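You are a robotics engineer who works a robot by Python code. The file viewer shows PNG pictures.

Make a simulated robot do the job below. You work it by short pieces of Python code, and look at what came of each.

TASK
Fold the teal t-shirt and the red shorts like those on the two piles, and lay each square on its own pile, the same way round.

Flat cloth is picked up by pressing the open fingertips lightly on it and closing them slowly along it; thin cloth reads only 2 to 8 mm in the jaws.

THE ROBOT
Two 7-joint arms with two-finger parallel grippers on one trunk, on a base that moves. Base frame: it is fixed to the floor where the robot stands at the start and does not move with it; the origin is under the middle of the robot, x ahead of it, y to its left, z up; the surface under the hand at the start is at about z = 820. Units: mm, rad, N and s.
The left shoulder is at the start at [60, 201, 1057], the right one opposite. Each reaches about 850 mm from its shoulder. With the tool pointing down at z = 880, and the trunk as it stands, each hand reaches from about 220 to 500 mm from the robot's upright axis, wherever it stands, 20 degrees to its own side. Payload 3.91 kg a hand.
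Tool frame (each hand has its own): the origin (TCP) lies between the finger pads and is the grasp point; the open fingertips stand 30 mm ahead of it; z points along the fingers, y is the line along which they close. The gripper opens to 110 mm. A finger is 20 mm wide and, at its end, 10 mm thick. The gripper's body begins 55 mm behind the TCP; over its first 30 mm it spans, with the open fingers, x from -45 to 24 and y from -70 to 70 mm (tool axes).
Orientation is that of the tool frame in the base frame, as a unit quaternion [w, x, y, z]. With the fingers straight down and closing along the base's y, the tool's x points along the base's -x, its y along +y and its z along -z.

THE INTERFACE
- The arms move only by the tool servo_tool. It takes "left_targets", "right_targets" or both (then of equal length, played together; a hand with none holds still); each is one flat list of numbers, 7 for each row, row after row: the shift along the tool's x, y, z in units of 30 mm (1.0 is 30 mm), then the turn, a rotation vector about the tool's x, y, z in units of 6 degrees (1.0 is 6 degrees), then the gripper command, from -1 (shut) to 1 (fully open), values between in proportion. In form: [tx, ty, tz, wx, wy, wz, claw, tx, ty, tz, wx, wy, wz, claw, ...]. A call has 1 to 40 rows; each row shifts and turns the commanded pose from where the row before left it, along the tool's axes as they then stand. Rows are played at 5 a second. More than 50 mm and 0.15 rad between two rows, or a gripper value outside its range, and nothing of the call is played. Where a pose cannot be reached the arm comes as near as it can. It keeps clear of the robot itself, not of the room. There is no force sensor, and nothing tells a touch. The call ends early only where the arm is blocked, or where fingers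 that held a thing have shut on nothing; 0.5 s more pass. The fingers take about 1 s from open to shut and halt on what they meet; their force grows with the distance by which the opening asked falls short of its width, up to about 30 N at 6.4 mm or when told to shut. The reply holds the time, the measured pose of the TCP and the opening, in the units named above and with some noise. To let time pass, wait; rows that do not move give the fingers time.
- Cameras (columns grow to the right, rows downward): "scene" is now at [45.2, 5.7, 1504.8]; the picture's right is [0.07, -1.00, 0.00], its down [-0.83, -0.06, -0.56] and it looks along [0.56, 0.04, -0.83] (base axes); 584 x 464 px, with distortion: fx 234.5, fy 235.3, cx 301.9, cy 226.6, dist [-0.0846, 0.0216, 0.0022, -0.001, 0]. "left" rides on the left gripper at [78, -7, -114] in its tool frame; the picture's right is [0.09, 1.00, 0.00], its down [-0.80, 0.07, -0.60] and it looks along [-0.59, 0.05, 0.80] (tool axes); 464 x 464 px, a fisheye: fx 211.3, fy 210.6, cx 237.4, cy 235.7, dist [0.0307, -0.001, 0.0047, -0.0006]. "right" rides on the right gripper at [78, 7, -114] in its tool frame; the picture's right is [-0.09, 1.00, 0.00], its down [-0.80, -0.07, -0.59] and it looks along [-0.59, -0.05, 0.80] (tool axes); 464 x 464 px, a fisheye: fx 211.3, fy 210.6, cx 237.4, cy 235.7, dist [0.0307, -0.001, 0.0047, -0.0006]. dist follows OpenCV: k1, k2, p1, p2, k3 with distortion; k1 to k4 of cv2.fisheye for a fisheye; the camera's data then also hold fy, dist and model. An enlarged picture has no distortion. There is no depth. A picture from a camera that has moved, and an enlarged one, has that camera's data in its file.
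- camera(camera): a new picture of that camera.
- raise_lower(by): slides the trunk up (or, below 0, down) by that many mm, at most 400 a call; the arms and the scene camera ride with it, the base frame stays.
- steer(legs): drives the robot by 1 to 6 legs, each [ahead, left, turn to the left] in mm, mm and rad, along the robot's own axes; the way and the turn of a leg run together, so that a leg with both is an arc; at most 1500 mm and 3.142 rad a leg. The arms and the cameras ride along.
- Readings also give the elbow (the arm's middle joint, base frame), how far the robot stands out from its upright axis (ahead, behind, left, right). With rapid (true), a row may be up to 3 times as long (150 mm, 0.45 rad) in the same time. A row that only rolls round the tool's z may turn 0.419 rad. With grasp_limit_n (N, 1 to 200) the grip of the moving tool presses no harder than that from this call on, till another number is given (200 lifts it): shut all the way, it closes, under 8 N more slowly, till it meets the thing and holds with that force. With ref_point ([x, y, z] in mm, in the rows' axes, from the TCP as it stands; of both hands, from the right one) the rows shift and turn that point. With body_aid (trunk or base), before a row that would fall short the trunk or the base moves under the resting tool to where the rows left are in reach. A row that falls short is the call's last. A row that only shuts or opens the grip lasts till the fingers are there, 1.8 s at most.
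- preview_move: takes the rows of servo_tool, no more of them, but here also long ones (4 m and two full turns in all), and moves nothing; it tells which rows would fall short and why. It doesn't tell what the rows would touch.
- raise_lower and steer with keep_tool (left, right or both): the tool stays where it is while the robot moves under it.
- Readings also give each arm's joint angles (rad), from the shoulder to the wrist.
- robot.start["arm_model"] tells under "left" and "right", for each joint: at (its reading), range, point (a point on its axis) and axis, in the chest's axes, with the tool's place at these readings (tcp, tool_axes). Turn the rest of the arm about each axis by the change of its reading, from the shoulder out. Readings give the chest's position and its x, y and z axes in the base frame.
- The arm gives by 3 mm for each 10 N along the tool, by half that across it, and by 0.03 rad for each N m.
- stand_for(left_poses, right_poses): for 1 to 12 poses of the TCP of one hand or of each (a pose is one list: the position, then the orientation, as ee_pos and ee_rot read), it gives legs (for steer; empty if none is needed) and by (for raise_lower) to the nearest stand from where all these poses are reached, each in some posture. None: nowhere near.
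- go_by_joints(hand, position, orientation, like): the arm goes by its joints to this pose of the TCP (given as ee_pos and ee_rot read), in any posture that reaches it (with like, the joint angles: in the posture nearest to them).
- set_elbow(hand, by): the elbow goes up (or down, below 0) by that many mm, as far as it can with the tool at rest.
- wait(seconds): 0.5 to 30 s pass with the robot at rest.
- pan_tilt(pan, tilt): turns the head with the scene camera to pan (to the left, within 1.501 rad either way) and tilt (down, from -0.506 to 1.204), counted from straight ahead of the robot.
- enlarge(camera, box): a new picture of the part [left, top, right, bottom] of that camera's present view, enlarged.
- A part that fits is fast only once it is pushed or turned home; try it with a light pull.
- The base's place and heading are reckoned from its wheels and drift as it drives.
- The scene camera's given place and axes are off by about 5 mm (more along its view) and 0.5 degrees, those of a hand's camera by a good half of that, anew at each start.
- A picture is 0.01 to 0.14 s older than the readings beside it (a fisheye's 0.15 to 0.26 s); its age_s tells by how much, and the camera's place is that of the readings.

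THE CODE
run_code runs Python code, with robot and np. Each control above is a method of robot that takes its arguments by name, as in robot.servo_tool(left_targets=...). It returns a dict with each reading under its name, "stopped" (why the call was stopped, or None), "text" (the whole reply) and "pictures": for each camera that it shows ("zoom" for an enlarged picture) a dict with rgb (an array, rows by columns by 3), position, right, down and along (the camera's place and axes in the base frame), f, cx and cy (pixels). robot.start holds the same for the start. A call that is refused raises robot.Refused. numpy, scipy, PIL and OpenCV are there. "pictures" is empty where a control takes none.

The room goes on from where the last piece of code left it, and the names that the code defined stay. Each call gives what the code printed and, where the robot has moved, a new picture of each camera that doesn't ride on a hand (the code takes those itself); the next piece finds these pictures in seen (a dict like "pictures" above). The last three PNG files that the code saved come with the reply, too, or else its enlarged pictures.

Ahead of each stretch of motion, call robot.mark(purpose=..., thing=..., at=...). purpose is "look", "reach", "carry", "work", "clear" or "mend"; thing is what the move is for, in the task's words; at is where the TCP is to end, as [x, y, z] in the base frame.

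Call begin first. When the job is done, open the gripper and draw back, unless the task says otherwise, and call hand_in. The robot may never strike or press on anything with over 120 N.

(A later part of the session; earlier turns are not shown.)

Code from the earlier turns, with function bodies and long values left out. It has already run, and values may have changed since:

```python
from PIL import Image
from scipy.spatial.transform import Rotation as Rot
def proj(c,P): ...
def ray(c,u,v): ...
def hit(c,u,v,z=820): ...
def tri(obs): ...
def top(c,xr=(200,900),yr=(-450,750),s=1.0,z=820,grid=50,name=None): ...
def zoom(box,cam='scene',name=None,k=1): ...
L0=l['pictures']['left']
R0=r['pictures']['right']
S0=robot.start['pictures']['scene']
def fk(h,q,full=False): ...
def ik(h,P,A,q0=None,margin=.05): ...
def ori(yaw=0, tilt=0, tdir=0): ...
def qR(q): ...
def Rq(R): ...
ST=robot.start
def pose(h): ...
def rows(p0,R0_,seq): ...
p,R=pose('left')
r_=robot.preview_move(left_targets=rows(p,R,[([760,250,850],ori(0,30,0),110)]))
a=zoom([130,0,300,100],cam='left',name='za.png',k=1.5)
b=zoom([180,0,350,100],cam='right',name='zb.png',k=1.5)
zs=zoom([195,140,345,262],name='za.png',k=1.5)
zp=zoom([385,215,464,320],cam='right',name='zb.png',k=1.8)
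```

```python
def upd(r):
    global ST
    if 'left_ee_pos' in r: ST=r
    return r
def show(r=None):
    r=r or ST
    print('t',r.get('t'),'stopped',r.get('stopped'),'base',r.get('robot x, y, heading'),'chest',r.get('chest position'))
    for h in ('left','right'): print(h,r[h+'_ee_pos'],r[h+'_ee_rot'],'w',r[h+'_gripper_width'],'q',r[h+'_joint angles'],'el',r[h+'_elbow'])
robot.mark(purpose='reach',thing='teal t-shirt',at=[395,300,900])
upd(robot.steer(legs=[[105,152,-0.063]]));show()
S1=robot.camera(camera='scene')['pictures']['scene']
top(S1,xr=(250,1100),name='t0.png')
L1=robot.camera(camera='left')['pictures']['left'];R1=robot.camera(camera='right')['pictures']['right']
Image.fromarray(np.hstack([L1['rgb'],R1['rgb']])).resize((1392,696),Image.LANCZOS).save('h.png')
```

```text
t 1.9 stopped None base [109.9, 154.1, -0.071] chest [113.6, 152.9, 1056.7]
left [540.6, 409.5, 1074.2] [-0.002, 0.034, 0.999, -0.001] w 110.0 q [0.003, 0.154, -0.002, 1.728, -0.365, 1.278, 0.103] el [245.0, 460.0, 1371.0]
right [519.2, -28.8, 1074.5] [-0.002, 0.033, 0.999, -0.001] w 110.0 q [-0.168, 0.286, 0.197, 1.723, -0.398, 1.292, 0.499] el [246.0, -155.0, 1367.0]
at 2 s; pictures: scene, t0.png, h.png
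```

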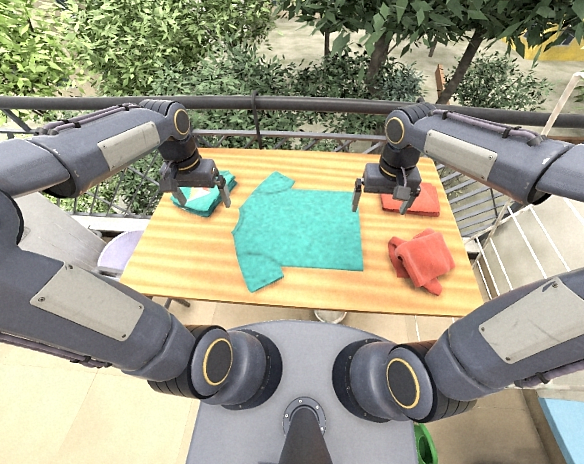

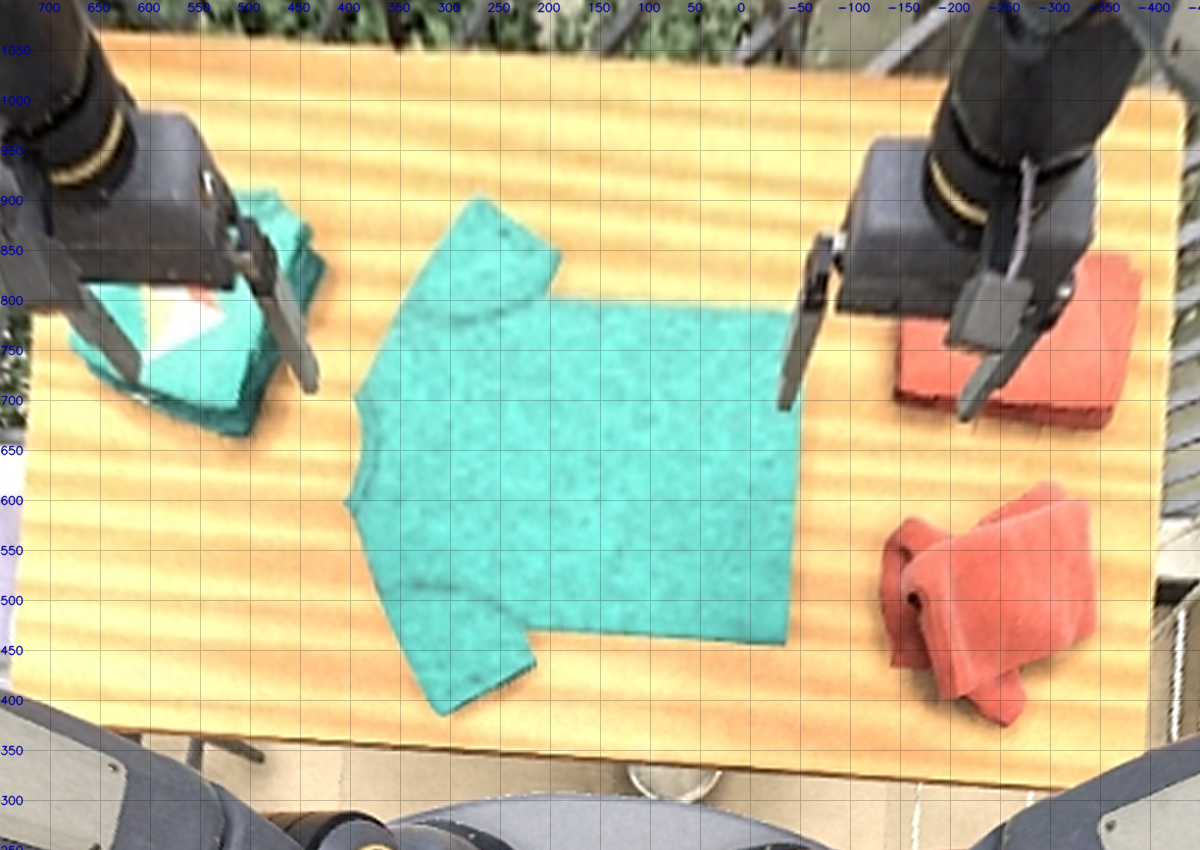

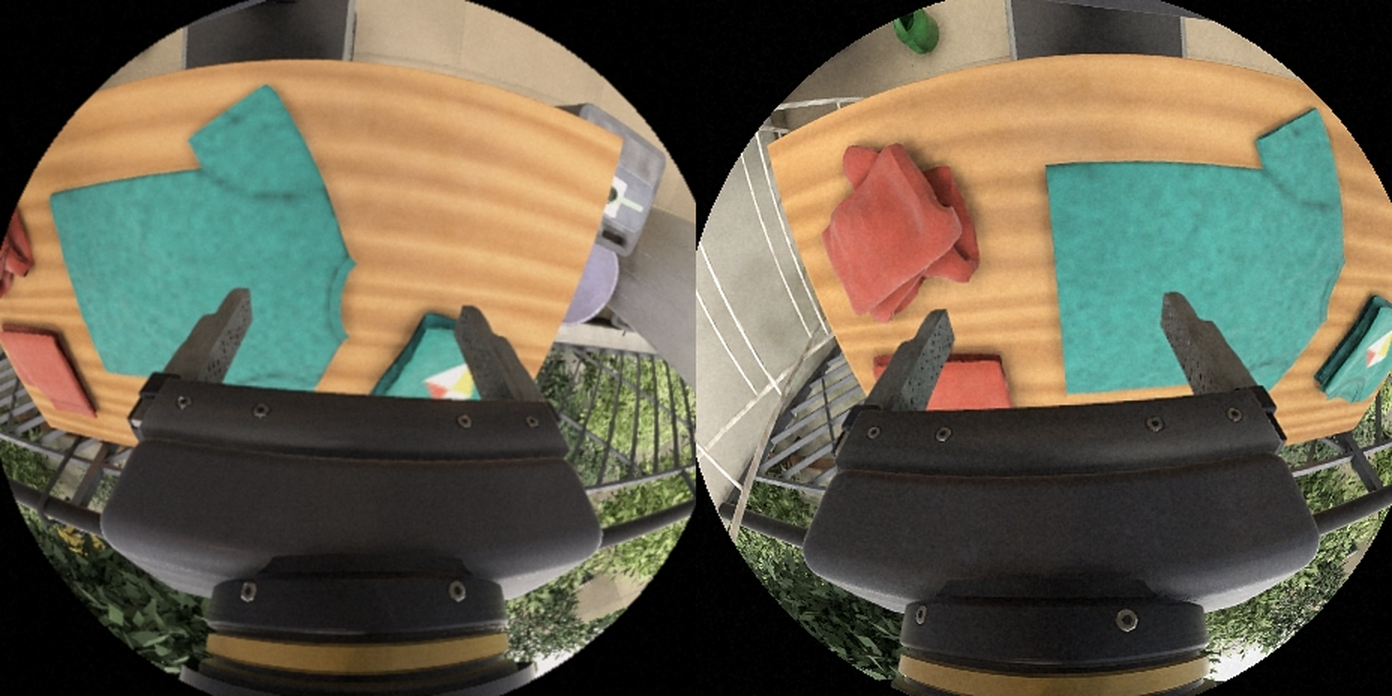

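```python
A1=zoom([160,160,250,225],name='za.png',k=1.5)
B1=zoom([240,195,330,275],cam='left',name='zb.png',k=1.8)
C1=zoom([395,185,464,280],cam='right',name='zc.png',k=1.8)
D1=zoom([0,205,75,290],cam='left')
E1=zoom([365,165,455,230])
F1=zoom([375,220,470,305])
G1=zoom([70,80,200,225],cam='right')
```

```text
at 2 s; pictures: za.png, zb.png, zc.png
```

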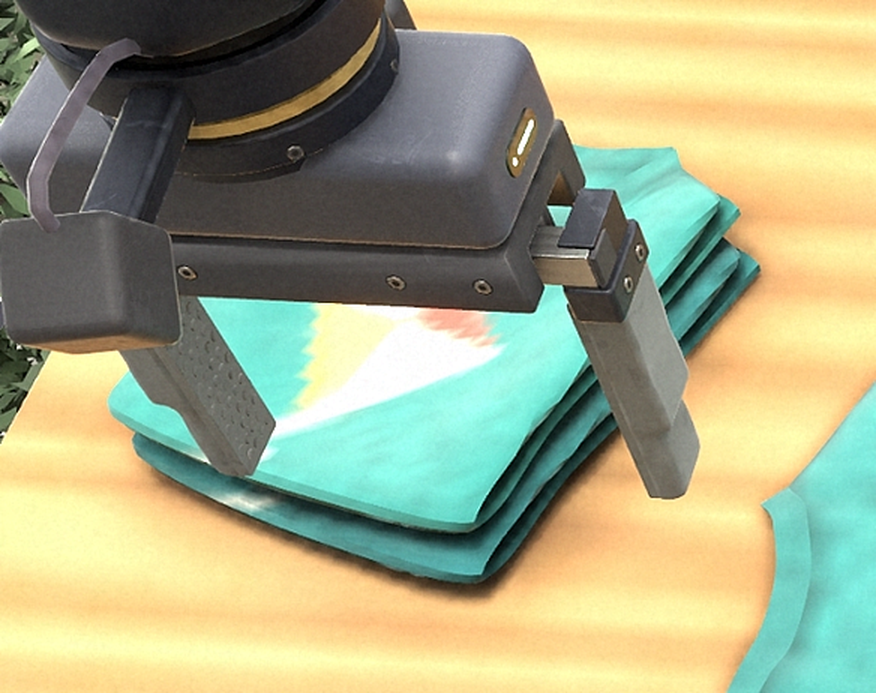

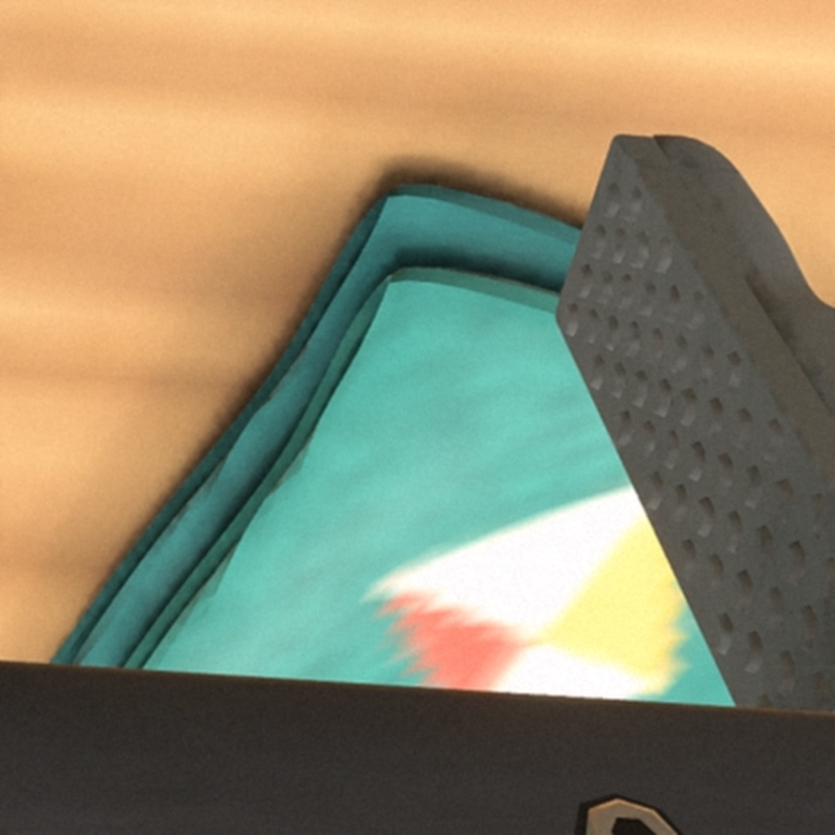

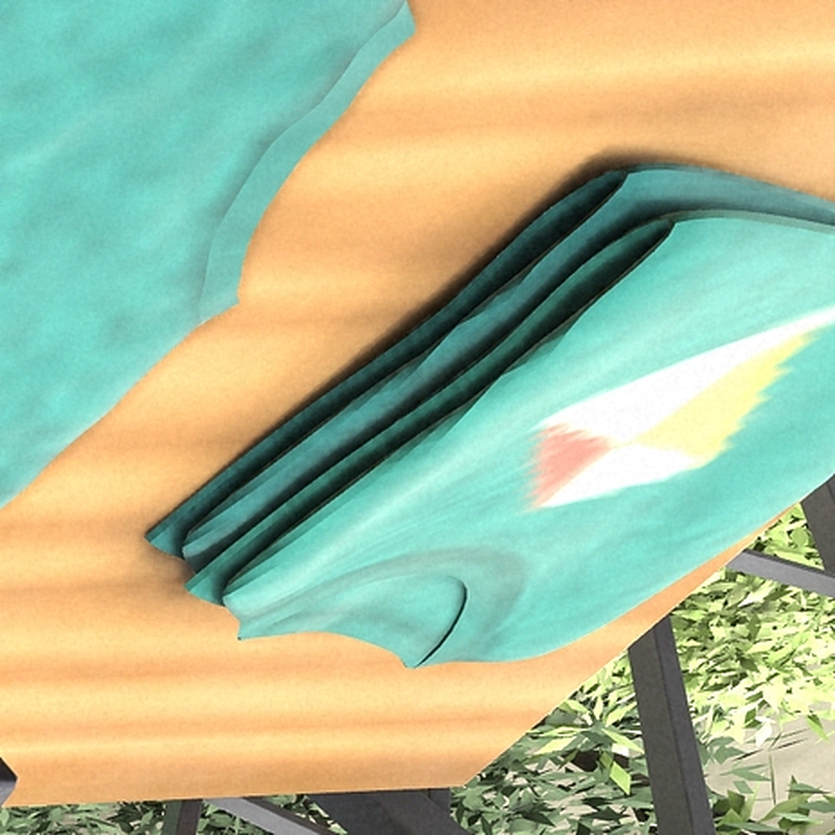

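```python
def sv(c,name,k=1.5):
    im=Image.fromarray(c['rgb'] if isinstance(c,dict) else c); im.resize((int(im.width*k),int(im.height*k)),Image.LANCZOS).save(name)
sv(D1,'za.png',1.8);sv(F1,'zb.png');sv(G1,'zc.png',1.8)
```

```text
at 2 s; pictures: za.png, zb.png, zc.png
```

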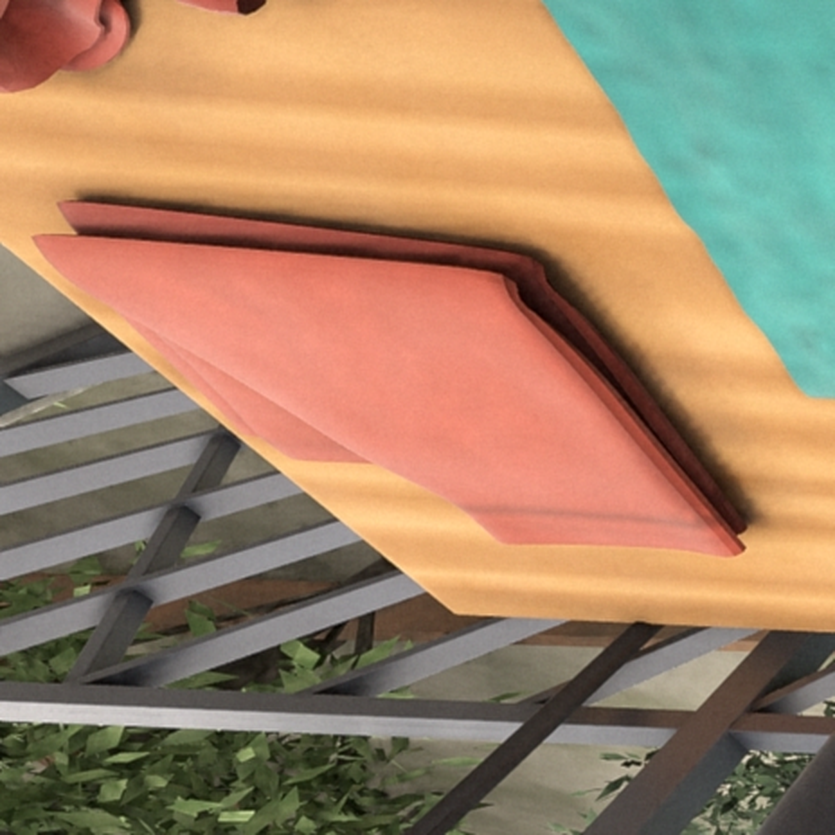

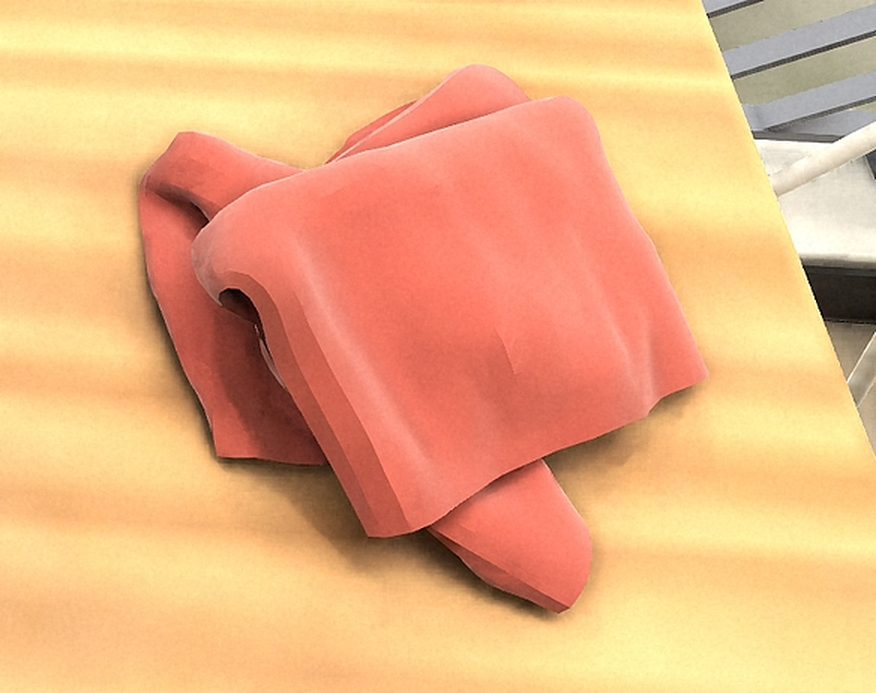

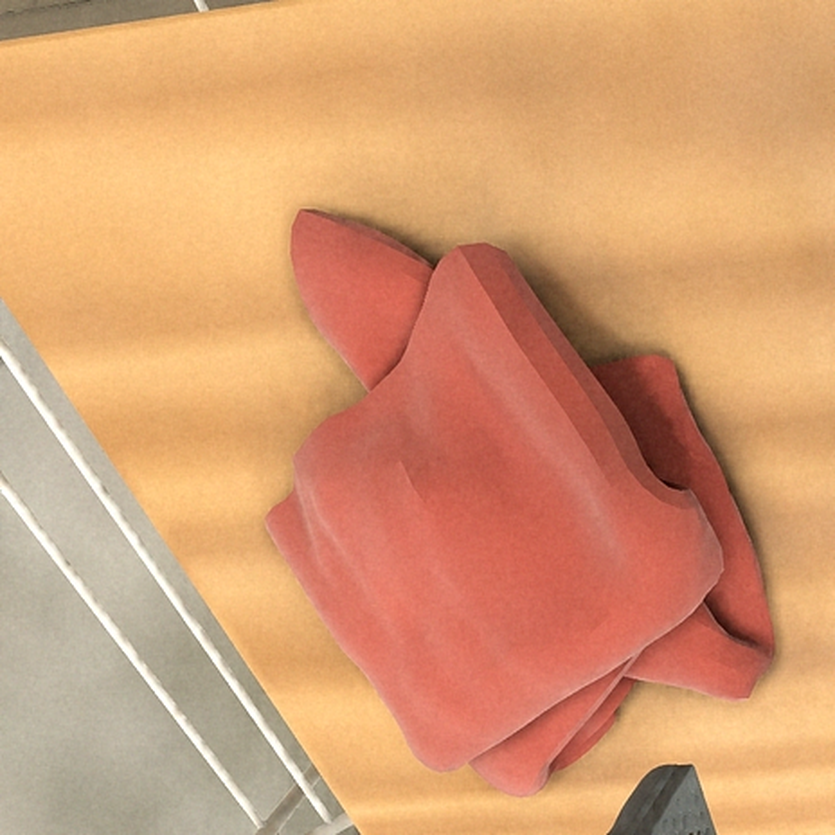

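```python
from scipy.interpolate import CubicSpline, PchipInterpolator
from scipy.spatial.transform import Slerp
CMD={h:(pose(h)[0],pose(h)[1],110.) for h in ('left','right')}
def sync(hs=('left','right')):
    for h in hs: CMD[h]=(pose(h)[0],pose(h)[1],CMD[h][2])
def ease(n,a=0.25):
    t=(np.arange(n)+.5)/n
    v=np.minimum(1,np.minimum(t,1-t)/a+.15) if a>0 else np.ones(n)
    s=np.cumsum(v);return s/s[-1]
def curve(start,wps,n,ts=None,a=0.25):
    pts=[start]+list(wps)
    P=np.array([p[0] for p in pts],float);G=[p[2] for p in pts]
    if ts is None:
        d=np.linalg.norm(np.diff(P,axis=0),axis=1)+1e-3;ts=np.r_[0,np.cumsum(d)]/d.sum()
    ts=np.array(ts,float);ts[-1]=1
    cs=PchipInterpolator(ts,P) if len(pts)>2 else (lambda s:P[0]+s*(P[1]-P[0]))
    sl=Slerp(ts,Rot.from_matrix(np.array([p[1] for p in pts])))
    return [(cs(s),sl(min(s,1)).as_matrix(),float(np.interp(s,ts,G))) for s in ease(n,a)]
def chk(h,seq):
    p,R,_=CMD[h];md=mr=0
    for P,A,g in seq:
        md=max(md,np.linalg.norm(P-p));mr=max(mr,Rot.from_matrix(R.T@A).magnitude());p,R=P,A
    return round(md,1),round(mr,3)
def play(L=None,R=None,preview=False,quiet=False,**kw):
    a={}
    for h,s in (('left',L),('right',R)):
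        if s is not None:
            a[h+'_targets']=rows(CMD[h][0],CMD[h][1],s)
            if preview: print(h,len(s),chk(h,s))
    if preview:
        t=robot.preview_move(**a)['text'];print(t[:900]);return t.startswith('every row')
    r=upd(robot.servo_tool(**a,**kw))
    for h,s in (('left',L),('right',R)):
        if s is not None: CMD[h]=(np.array(s[-1][0],float),s[-1][1],s[-1][2])
    if not quiet or r['stopped']: rep()
    return r
def rep():
    print('t',ST['t'],'stopped',ST['stopped'],'chest z',ST['chest position'][2])
    for h in ('left','right'):
        p,R=pose(h);print(' ',h,p,'err',(p-CMD[h][0]).round(1),'rot',np.degrees(Rot.from_matrix(R@CMD[h][1].T).as_rotvec()).round(1),'w',ST[h+'_gripper_width'],'q',ST[h+'_joint angles'])
def go(L=None,R=None,**kw):
    if play(L,R,preview=True): return play(L,R,**kw)
    print('NOT PLAYED')
def hands(name='h.png',k=1.5):
    a=robot.camera(camera='left')['pictures']['left'];b=robot.camera(camera='right')['pictures']['right']
    sv(np.hstack([a['rgb'],b['rgb']]),name,k);return a,b
V=np.array([.063,.998,0]);U=np.array([.998,-.063,0]);Zv=np.array([0,0,1.])
gl=np.array([407,284.5,853]);gr=np.array([453,-33,853])+11*U+31*V
robot.mark(purpose='reach',thing='teal t-shirt',at=gl.tolist())
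Ls=curve(CMD['left'],[(gl+[15,15,110],ori(22),55),(gl+[0,0,40],ori(27.8),44)],10)
Rs=curve(CMD['right'],[(gr+[8,0,110],ori(-3.6),55),(gr+[0,0,40],ori(-3.6),44)],10)
go(Ls,Rs)
L2,R2=hands()
S2=robot.camera(camera='scene')['pictures']['scene']
A2=zoom([160,160,250,225],name='za.png',k=1.5)
E2=zoom([365,165,455,230],name='zb.png',k=1.5)
```

```text
left 10 (np.float64(36.8), 0.076)
right 10 (np.float64(24.4), 0.001)
every row is in reach
t 5.6 stopped None chest z 1056.7
  left [405.6 284.1 893.6] err [-1.4 -0.4  0.6] rot [ 0.1 -0.1 -0.3] w 43.2 q [-0.271, 0.372, 0.002, 2.416, -0.681, 0.559, 1.44]
  right [464.8  -2.9 893.5] err [-1.1 -0.1  0.5] rot [ 0.1 -0.1  0. ] w 43.5 q [-0.195, 0.524, 0.077, 2.143, -0.63, 0.67, 0.794]
at 6 s; pictures: scene, h.png, za.png, zb.png
```

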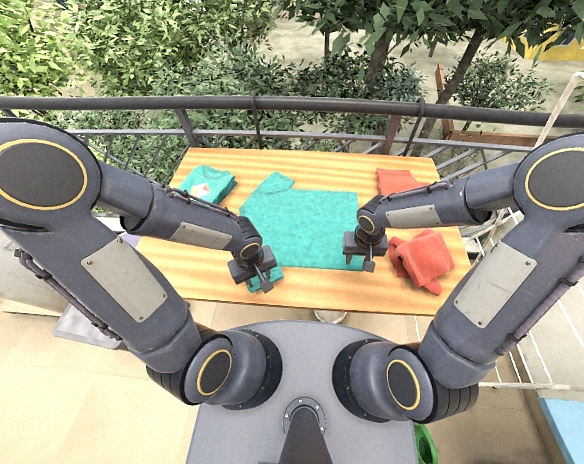

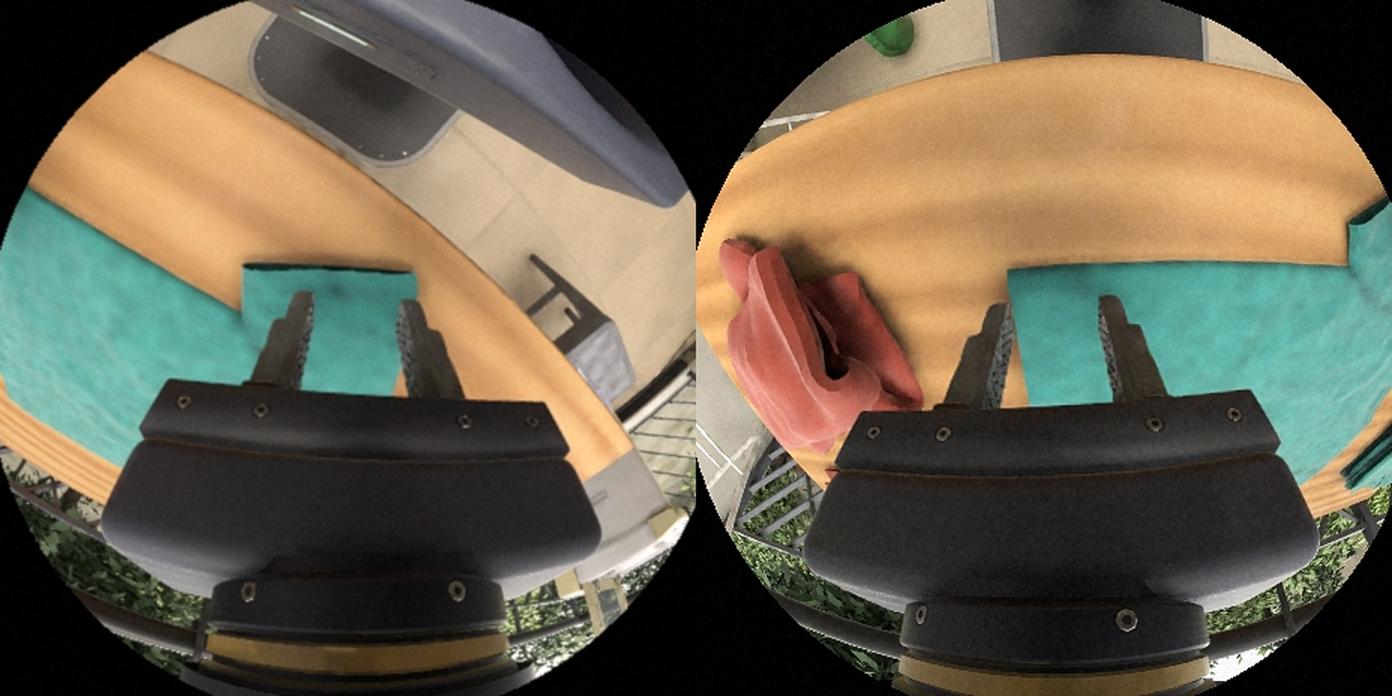

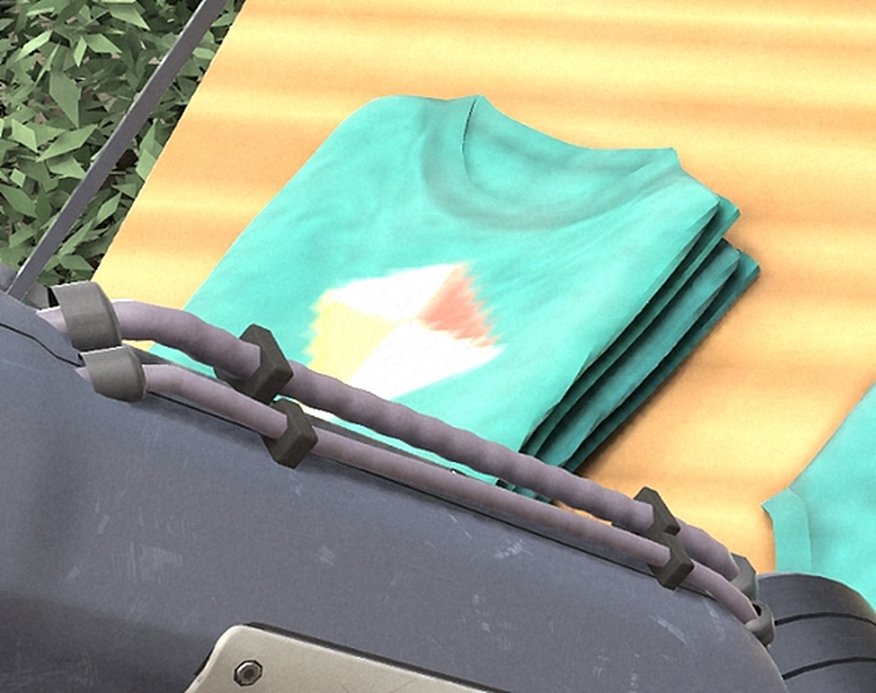

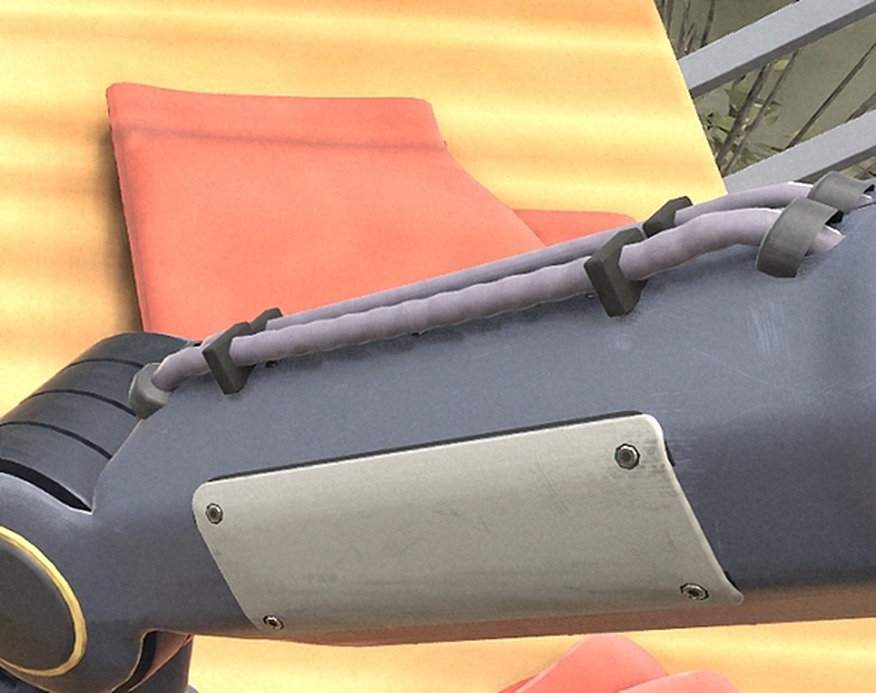

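```python
def T(*o): 
    p,e=tri([(c,u/k,v/k) for c,u,v,k in o]);return p.round(1),np.round(e,1)
print('near right top',T((A1,478,529,1.5),(C1,675,219,1.8),(B1,392,277,1.8),(zp,640,240,1.8)))
print('near right low',T((A1,484,577,1.5),(C1,626,172,1.8),(B1,388,194,1.8),(zp,611,202,1.8)))
print('neck right',T((A2,675,148,1.5),(C1,240,638,1.8),(zp,303,488,1.8)))
print('neck left',T((A2,481,95,1.5),(C1,415,667,1.8),(zp,424,510,1.8)))
print('shoulder right',T((A2,720,195,1.5),(C1,224,598,1.8),(zp,300,466,1.8)))
print('hem right top',T((A2,740,212,1.5),(C1,186,589,1.8),(zp,272,453,1.8)))
print('hem right low',T((A2,761,268,1.5),(C1,146,539,1.8),(zp,243,412,1.8)))
print('print centre',T((A2,418,321,1.5),(C1,615,443,1.8),(B1,530,642,1.8)))
m=dict(A2);mask=np.zeros(A2['rgb'].shape[:2],bool)
yy,xx=np.mgrid[:mask.shape[0],:mask.shape[1]]
mask=(yy*1.5>270+ (xx*1.5-100)*0.42)
m['rgb']=np.where(mask[...,None],A1['rgb'],A2['rgb'])
top(m,xr=(600,980),yr=(380,740),s=2.2,z=865,name='t0.png')
a=top(L2,xr=(340,520),yr=(170,400),s=3,z=823,grid=20);b=top(R2,xr=(380,560),yr=(-110,120),s=3,z=823,grid=20)
sv(np.hstack([a,b]),'t1.png',1)
```

```text
near right top (array([661.9, 494.7, 862. ]), array([7.1, 4.5, 4.3, 1.7]))
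near right low (array([653.1, 496.5, 842.3]), array([6.3, 4.2, 3.9, 1.7]))
neck right (array([863.3, 450. , 865.9]), array([3.6, 2.6, 1.2]))
neck left (array([893.8, 539.5, 867.8]), array([3.4, 3.5, 0.8]))
shoulder right (array([829.3, 423.6, 871.1]), array([3.5, 1.7, 1.9]))
hem right top (array([832. , 418.3, 859.9]), array([4.2, 3.1, 1.2]))
hem right low (array([819.7, 412.7, 838.5]), array([3.6, 3.5, 0.5]))
print centre (array([766.6, 544.4, 860.7]), array([6.2, 4.7, 5. ]))
at 6 s; pictures: t0.png, t1.png
```

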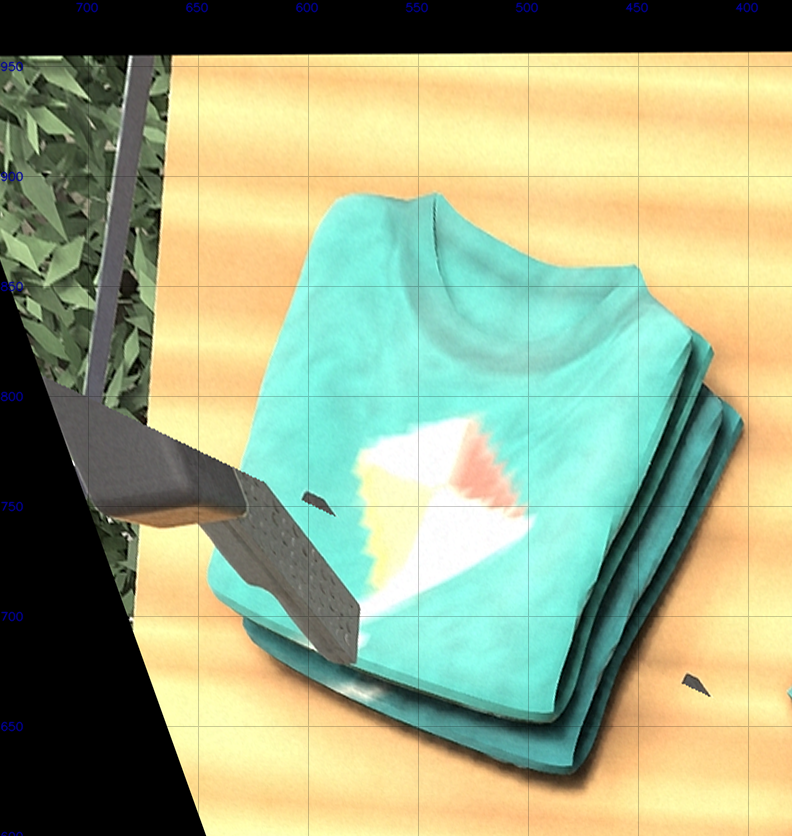

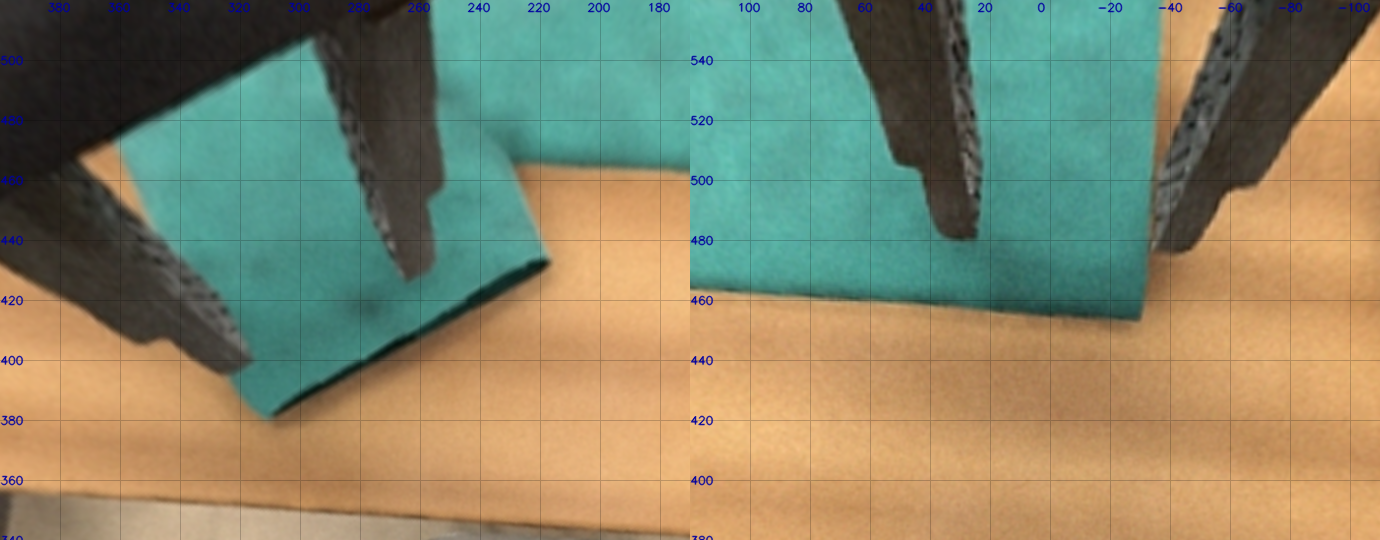

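```python
print(T((R2,1008-696,269,1.5),(R1,1047-696,165,1.5),(R0,616,324,2)))
gl=np.array([404.5,287.5,851.]);gr=np.array([467,0,851.])
robot.mark(purpose='reach',thing='teal t-shirt',at=gl.tolist())
go(curve(CMD['left'],[(gl,ori(27.8),44)],5,a=.5),curve(CMD['right'],[(gr,ori(-3.6),44)],5,a=.5))
a=zoom([170,160,310,280],cam='left');b=zoom([170,160,310,280],cam='right')
sv(np.hstack([a['rgb'],b['rgb']]),'h.png',1.5)
```

```text
(array([455.9, -27.5, 818.8]), array([2.3, 2.5, 0.3]))
left 5 (np.float64(13.2), 0.0)
right 5 (np.float64(13.2), 0)
every row is in reach
t 6.9 stopped None chest z 1056.9
  left [403.3 286.6 852.6] err [-1.2 -0.9  1.6] rot [ 0.1 -0.1 -0.3] w 43.0 q [-0.325, 0.534, -0.134, 2.438, -0.859, 0.368, 1.59]
  right [ 4.663e+02 -4.000e-01  8.524e+02] err [-0.7 -0.4  1.4] rot [-0.  -0.1  0.2] w 43.5 q [-0.22, 0.648, 0.003, 2.147, -0.714, 0.539, 0.867]
at 7 s; pictures: scene, h.png
```

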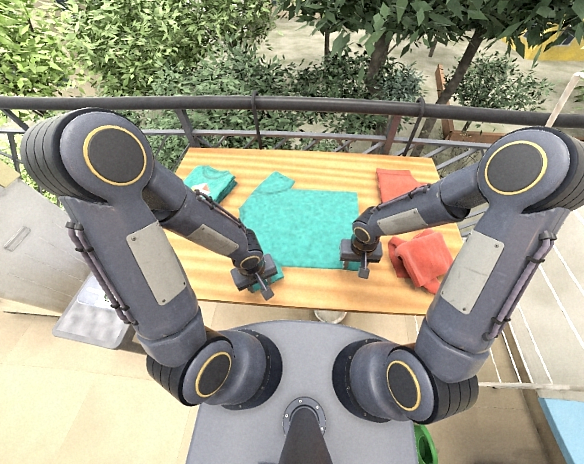

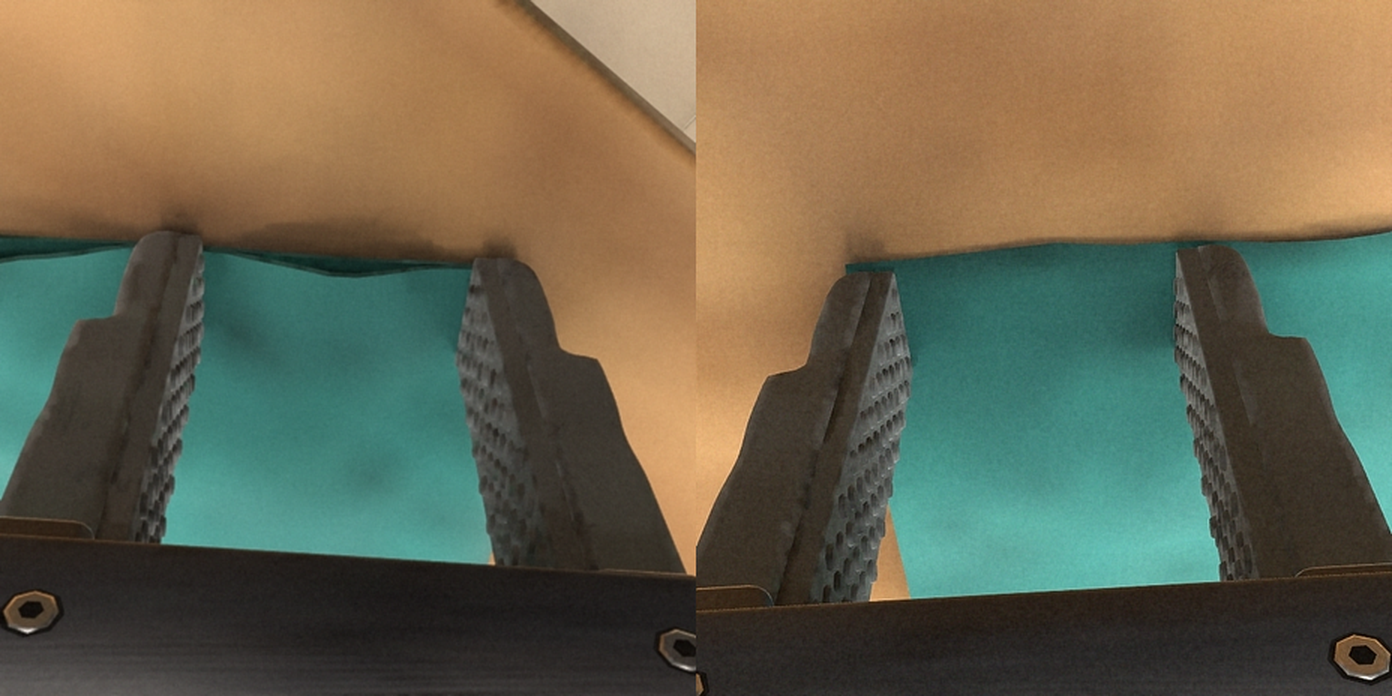

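```python
def pinch(h,shift,n=8,dz=0,gend=0):
    P,A,g=CMD[h];shift=np.array(shift,float);seq=[]
    for i in range(1,n+1):
        s=i/n;seq.append((P+shift*s+np.array([0,0,dz])*min(1,2*s),A,g+(gend-g)*s))
    seq+= [(seq[-1][0],A,gend)]*2
    return seq
def jaws(name='h.png',box=[150,120,330,300]):
    a=zoom(box,cam='left');b=zoom(box,cam='right');sv(np.hstack([a['rgb'],b['rgb']]),name,1.5);return a,b
robot.mark(purpose='work',thing='teal t-shirt',at=[413,271,851])
play(pinch('left',18*np.array([.466,-.885,0]),dz=-.3),pinch('right',18*V,dz=-.3))
jaws();
```

```text
t 9.0 stopped None chest z 1056.8
  left [411.6 271.6 852.5] err [-1.3  0.   1.8] rot [0.1 0.  0.1] w 4.4 q [-0.344, 0.564, -0.103, 2.395, -0.819, 0.394, 1.6]
  right [467.1  17.3 852. ] err [-1.  -0.7  1.3] rot [0.2 0.1 0. ] w 5.3 q [-0.262, 0.674, 0.012, 2.131, -0.7, 0.546, 0.908]
at 9 s; pictures: scene, h.png
```

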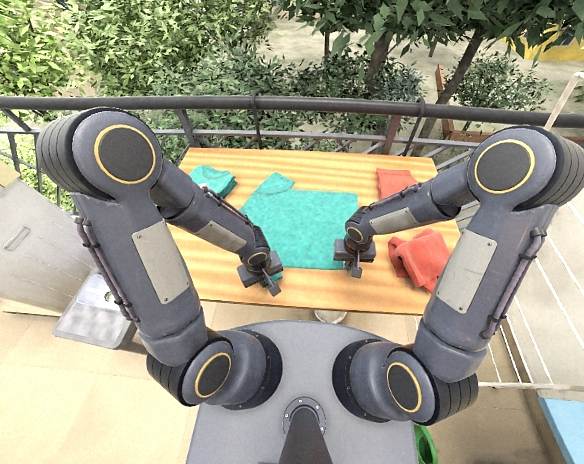

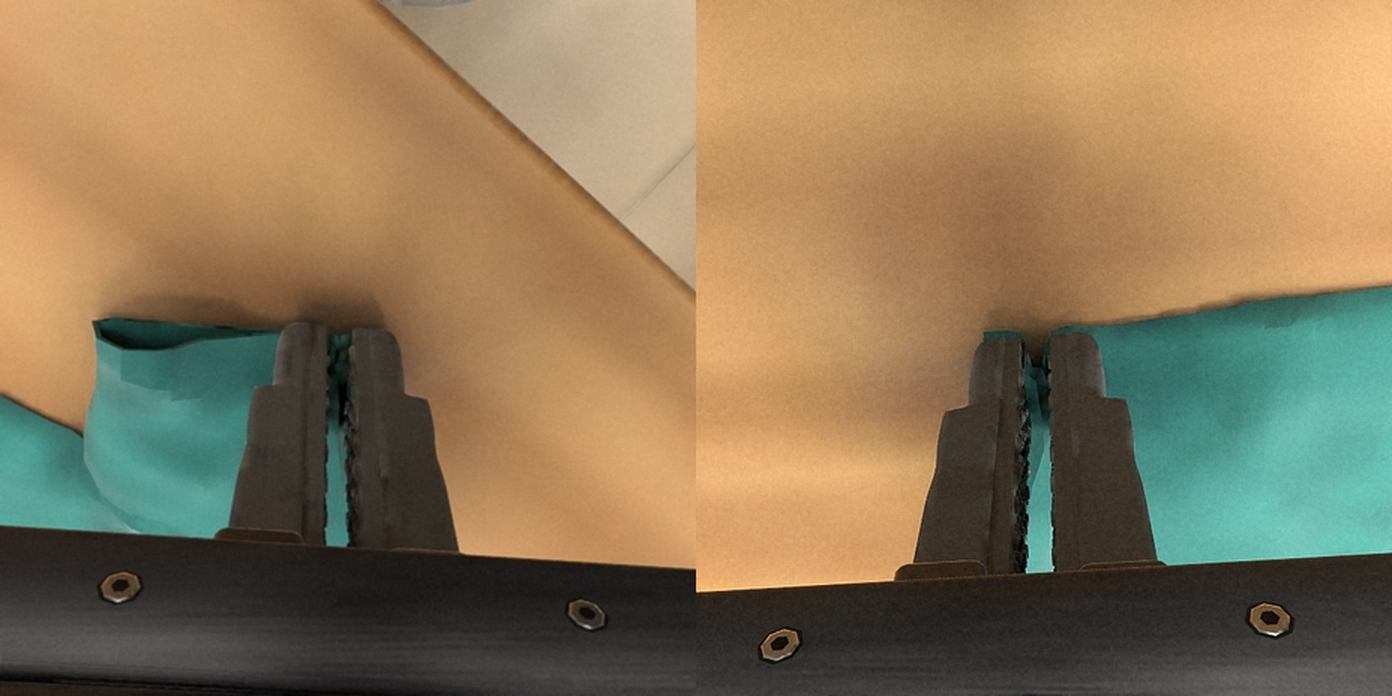

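```python
def tip(P,A): return np.array(P)+30*A[:,2]
def tcp(t,A): return np.array(t,float)-30*A[:,2]
def arc(h,end,A1,H,n,a=.25,g=None,rs=(0.,1.)):
    P,A0,g0=CMD[h];t0=tip(P,A0);end=np.array(end,float)
    sl=Slerp([0,1],Rot.from_matrix(np.array([A0,A1])));seq=[]
    for s in ease(n,a):
        th=np.pi*s;w=(1-np.cos(th))/2
        w=.75*w+.25*s
        t=t0+(end-t0)*w;t[2]+=H*np.sin(th)
        A=sl(float(np.clip((s-rs[0])/(rs[1]-rs[0]),0,1))).as_matrix()
        seq.append((tcp(t,A),A,g0 if g is None else g))
    return seq
tl=tip(*CMD['left'][:2]);tr=tip(*CMD['right'][:2])
el=tl+U*(264-24)+Zv*17;er=tr+U*(122-20)+Zv*17
AL=ori(-35,35,145);AR=ori(-3.6,35,176.4)
robot.mark(purpose='work',thing='teal t-shirt',at=tcp(el,AL).tolist())
go(arc('left',el,AL,100,18),arc('right',er,AR,40,18))
jaws();
zs=zoom([215,160,385,300],name='za.png')
top(zs,xr=(400,950),yr=(-100,450),s=1.6,z=825,name='t0.png');
```

```text
left 18 (np.float64(24.8), 0.084)
right 18 (np.float64(11.4), 0.041)
every row is in reach
t 12.9 stopped None chest z 1057.3
  left [665.4 245.7 863.1] err [-1.1 -0.9  0.8] rot [-0.1 -0.1 -0. ] w 4.4 q [-0.113, 1.307, 0.215, 0.805, -0.656, 1.78, -0.082]
  right [586.2   9.8 862.9] err [-0.9 -0.7  0.6] rot [ 0.3 -0.2  0. ] w 5.1 q [-0.049, 1.126, 0.18, 1.155, -0.335, 1.555, 0.412]
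at 13 s; pictures: scene, h.png, za.png, t0.png
```

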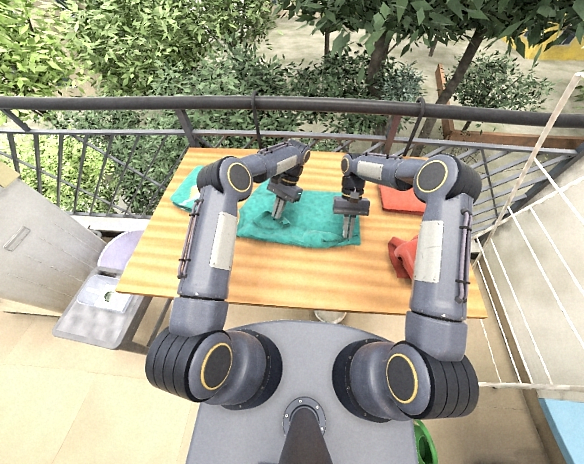

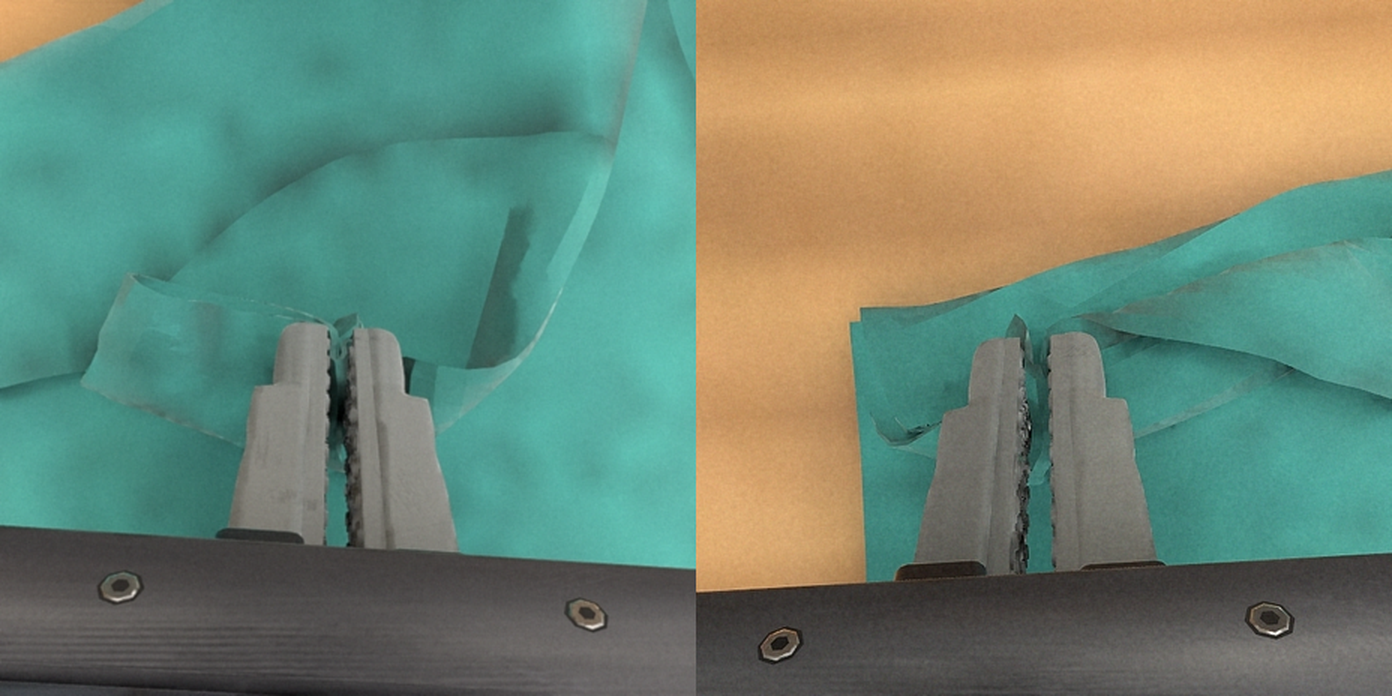

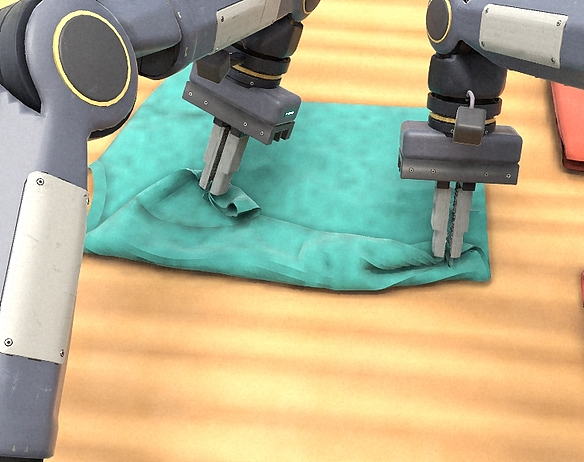

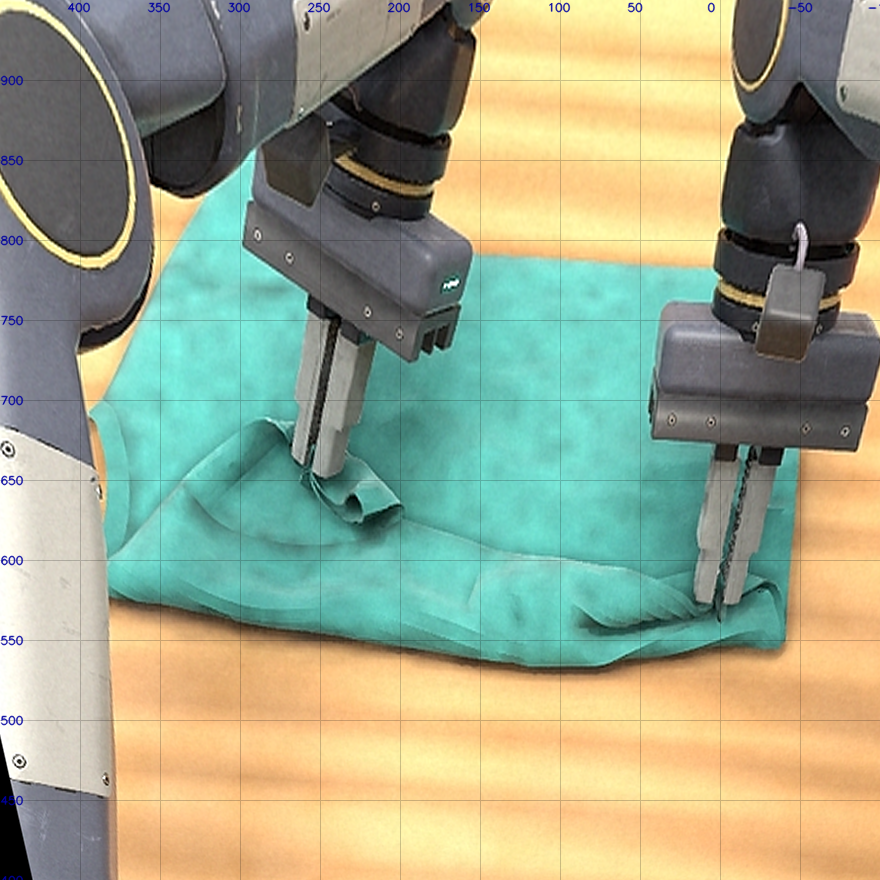

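```python
robot.mark(purpose='work',thing='teal t-shirt',at=(CMD['left'][0]-U*26).tolist())
Pl,Al,_=CMD['left'];Pr,Ar,_=CMD['right']
Ls=curve(CMD['left'],[(Pl-U*22+Zv*35+V*4,Al,0),(Pl-U*50+Zv*42+V*8,Al,0),(Pl-U*42+Zv*18+V*8,Al,0),(Pl-U*26+V*8,Al,0)],10)
Rs=curve(CMD['right'],[(Pr-U*16+Zv*12-V*3,Ar,0),(Pr-U*34+Zv*12-V*6,Ar,0),(Pr-U*32+Zv*5-V*8,Ar,0),(Pr-U*24-V*8,Ar,0)],10)
go(Ls,Rs)
zs=zoom([215,160,385,300])
top(zs,xr=(480,850),yr=(-100,450),s=1.8,z=827,name='t0.png');
```

```text
left 10 (np.float64(18.6), 0)
right 10 (np.float64(8.3), 0)
every row is in reach
t 15.6 stopped None chest z 1057.0
  left [639.8 255.7 863.3] err [-1.3 -0.5  1. ] rot [ 0.1 -0.1  0.1] w 4.4 q [-0.084, 1.22, 0.232, 0.997, -0.658, 1.703, -0.017]
  right [561.9   3.3 862.5] err [-0.7 -0.7  0.2] rot [ 0.3 -0.3  0. ] w 5.1 q [-0.033, 1.063, 0.175, 1.288, -0.335, 1.485, 0.424]
at 16 s; pictures: scene, t0.png
```

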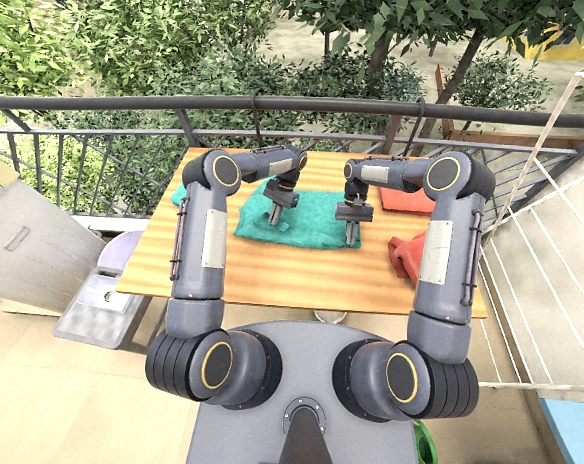

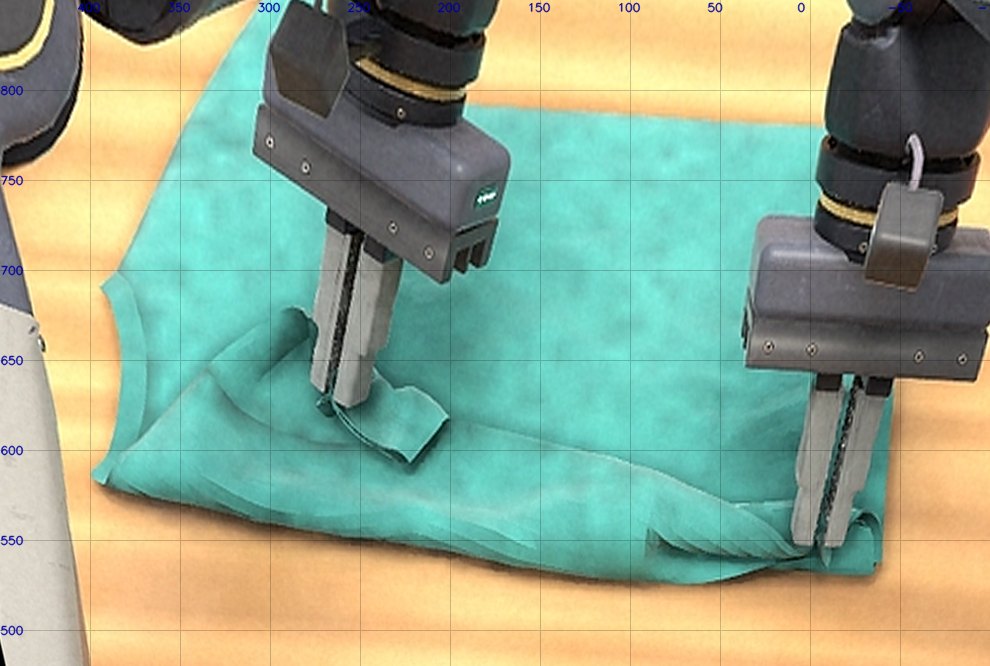

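```python
robot.mark(purpose='mend',thing='teal t-shirt',at=tcp([630,272,838],Al).tolist())
Pl,Al,_=CMD['left'];Pr,Ar,_=CMD['right'];print(tip(Pl,Al),tip(Pr,Ar))
Am=ori(-20,20,160)
Ls=curve(CMD['left'],[(tcp([600,278,895],Al),Al,0),(tcp([545,288,918],Am),Am,0),(tcp([505,290,895],Am),Am,0)],9)
Rs=curve(CMD['right'],[(Pr+[-4,8,12],Ar,0),(Pr+[-12,14,18],Ar,0),(Pr+[-20,16,18],Ar,0)],9)
go(Ls,Rs)
zs=zoom([215,160,385,300])
top(zs,xr=(430,850),yr=(-100,450),s=1.8,z=827,name='t0.png');
hands();
```

```text
[626.964 266.072 837.7  ] [545.474   5.066 837.7  ]
left 9 (np.float64(25.9), 0.133)
right 9 (np.float64(5.0), 0)
every row is in reach
t 18.0 stopped None chest z 1056.6
  left [513.  285.9 923.9] err [-1.6 -0.6  0.7] rot [ 0.3 -0.1 -0.1] w 4.4 q [0.019, 0.651, 0.288, 1.798, -0.532, 1.241, 0.344]
  right [541.7  19.5 880.4] err [-0.9 -0.5  0.1] rot [ 0.3 -0.4  0. ] w 5.1 q [-0.065, 1.002, 0.188, 1.381, -0.309, 1.463, 0.471]
at 18 s; pictures: scene, t0.png, h.png
```

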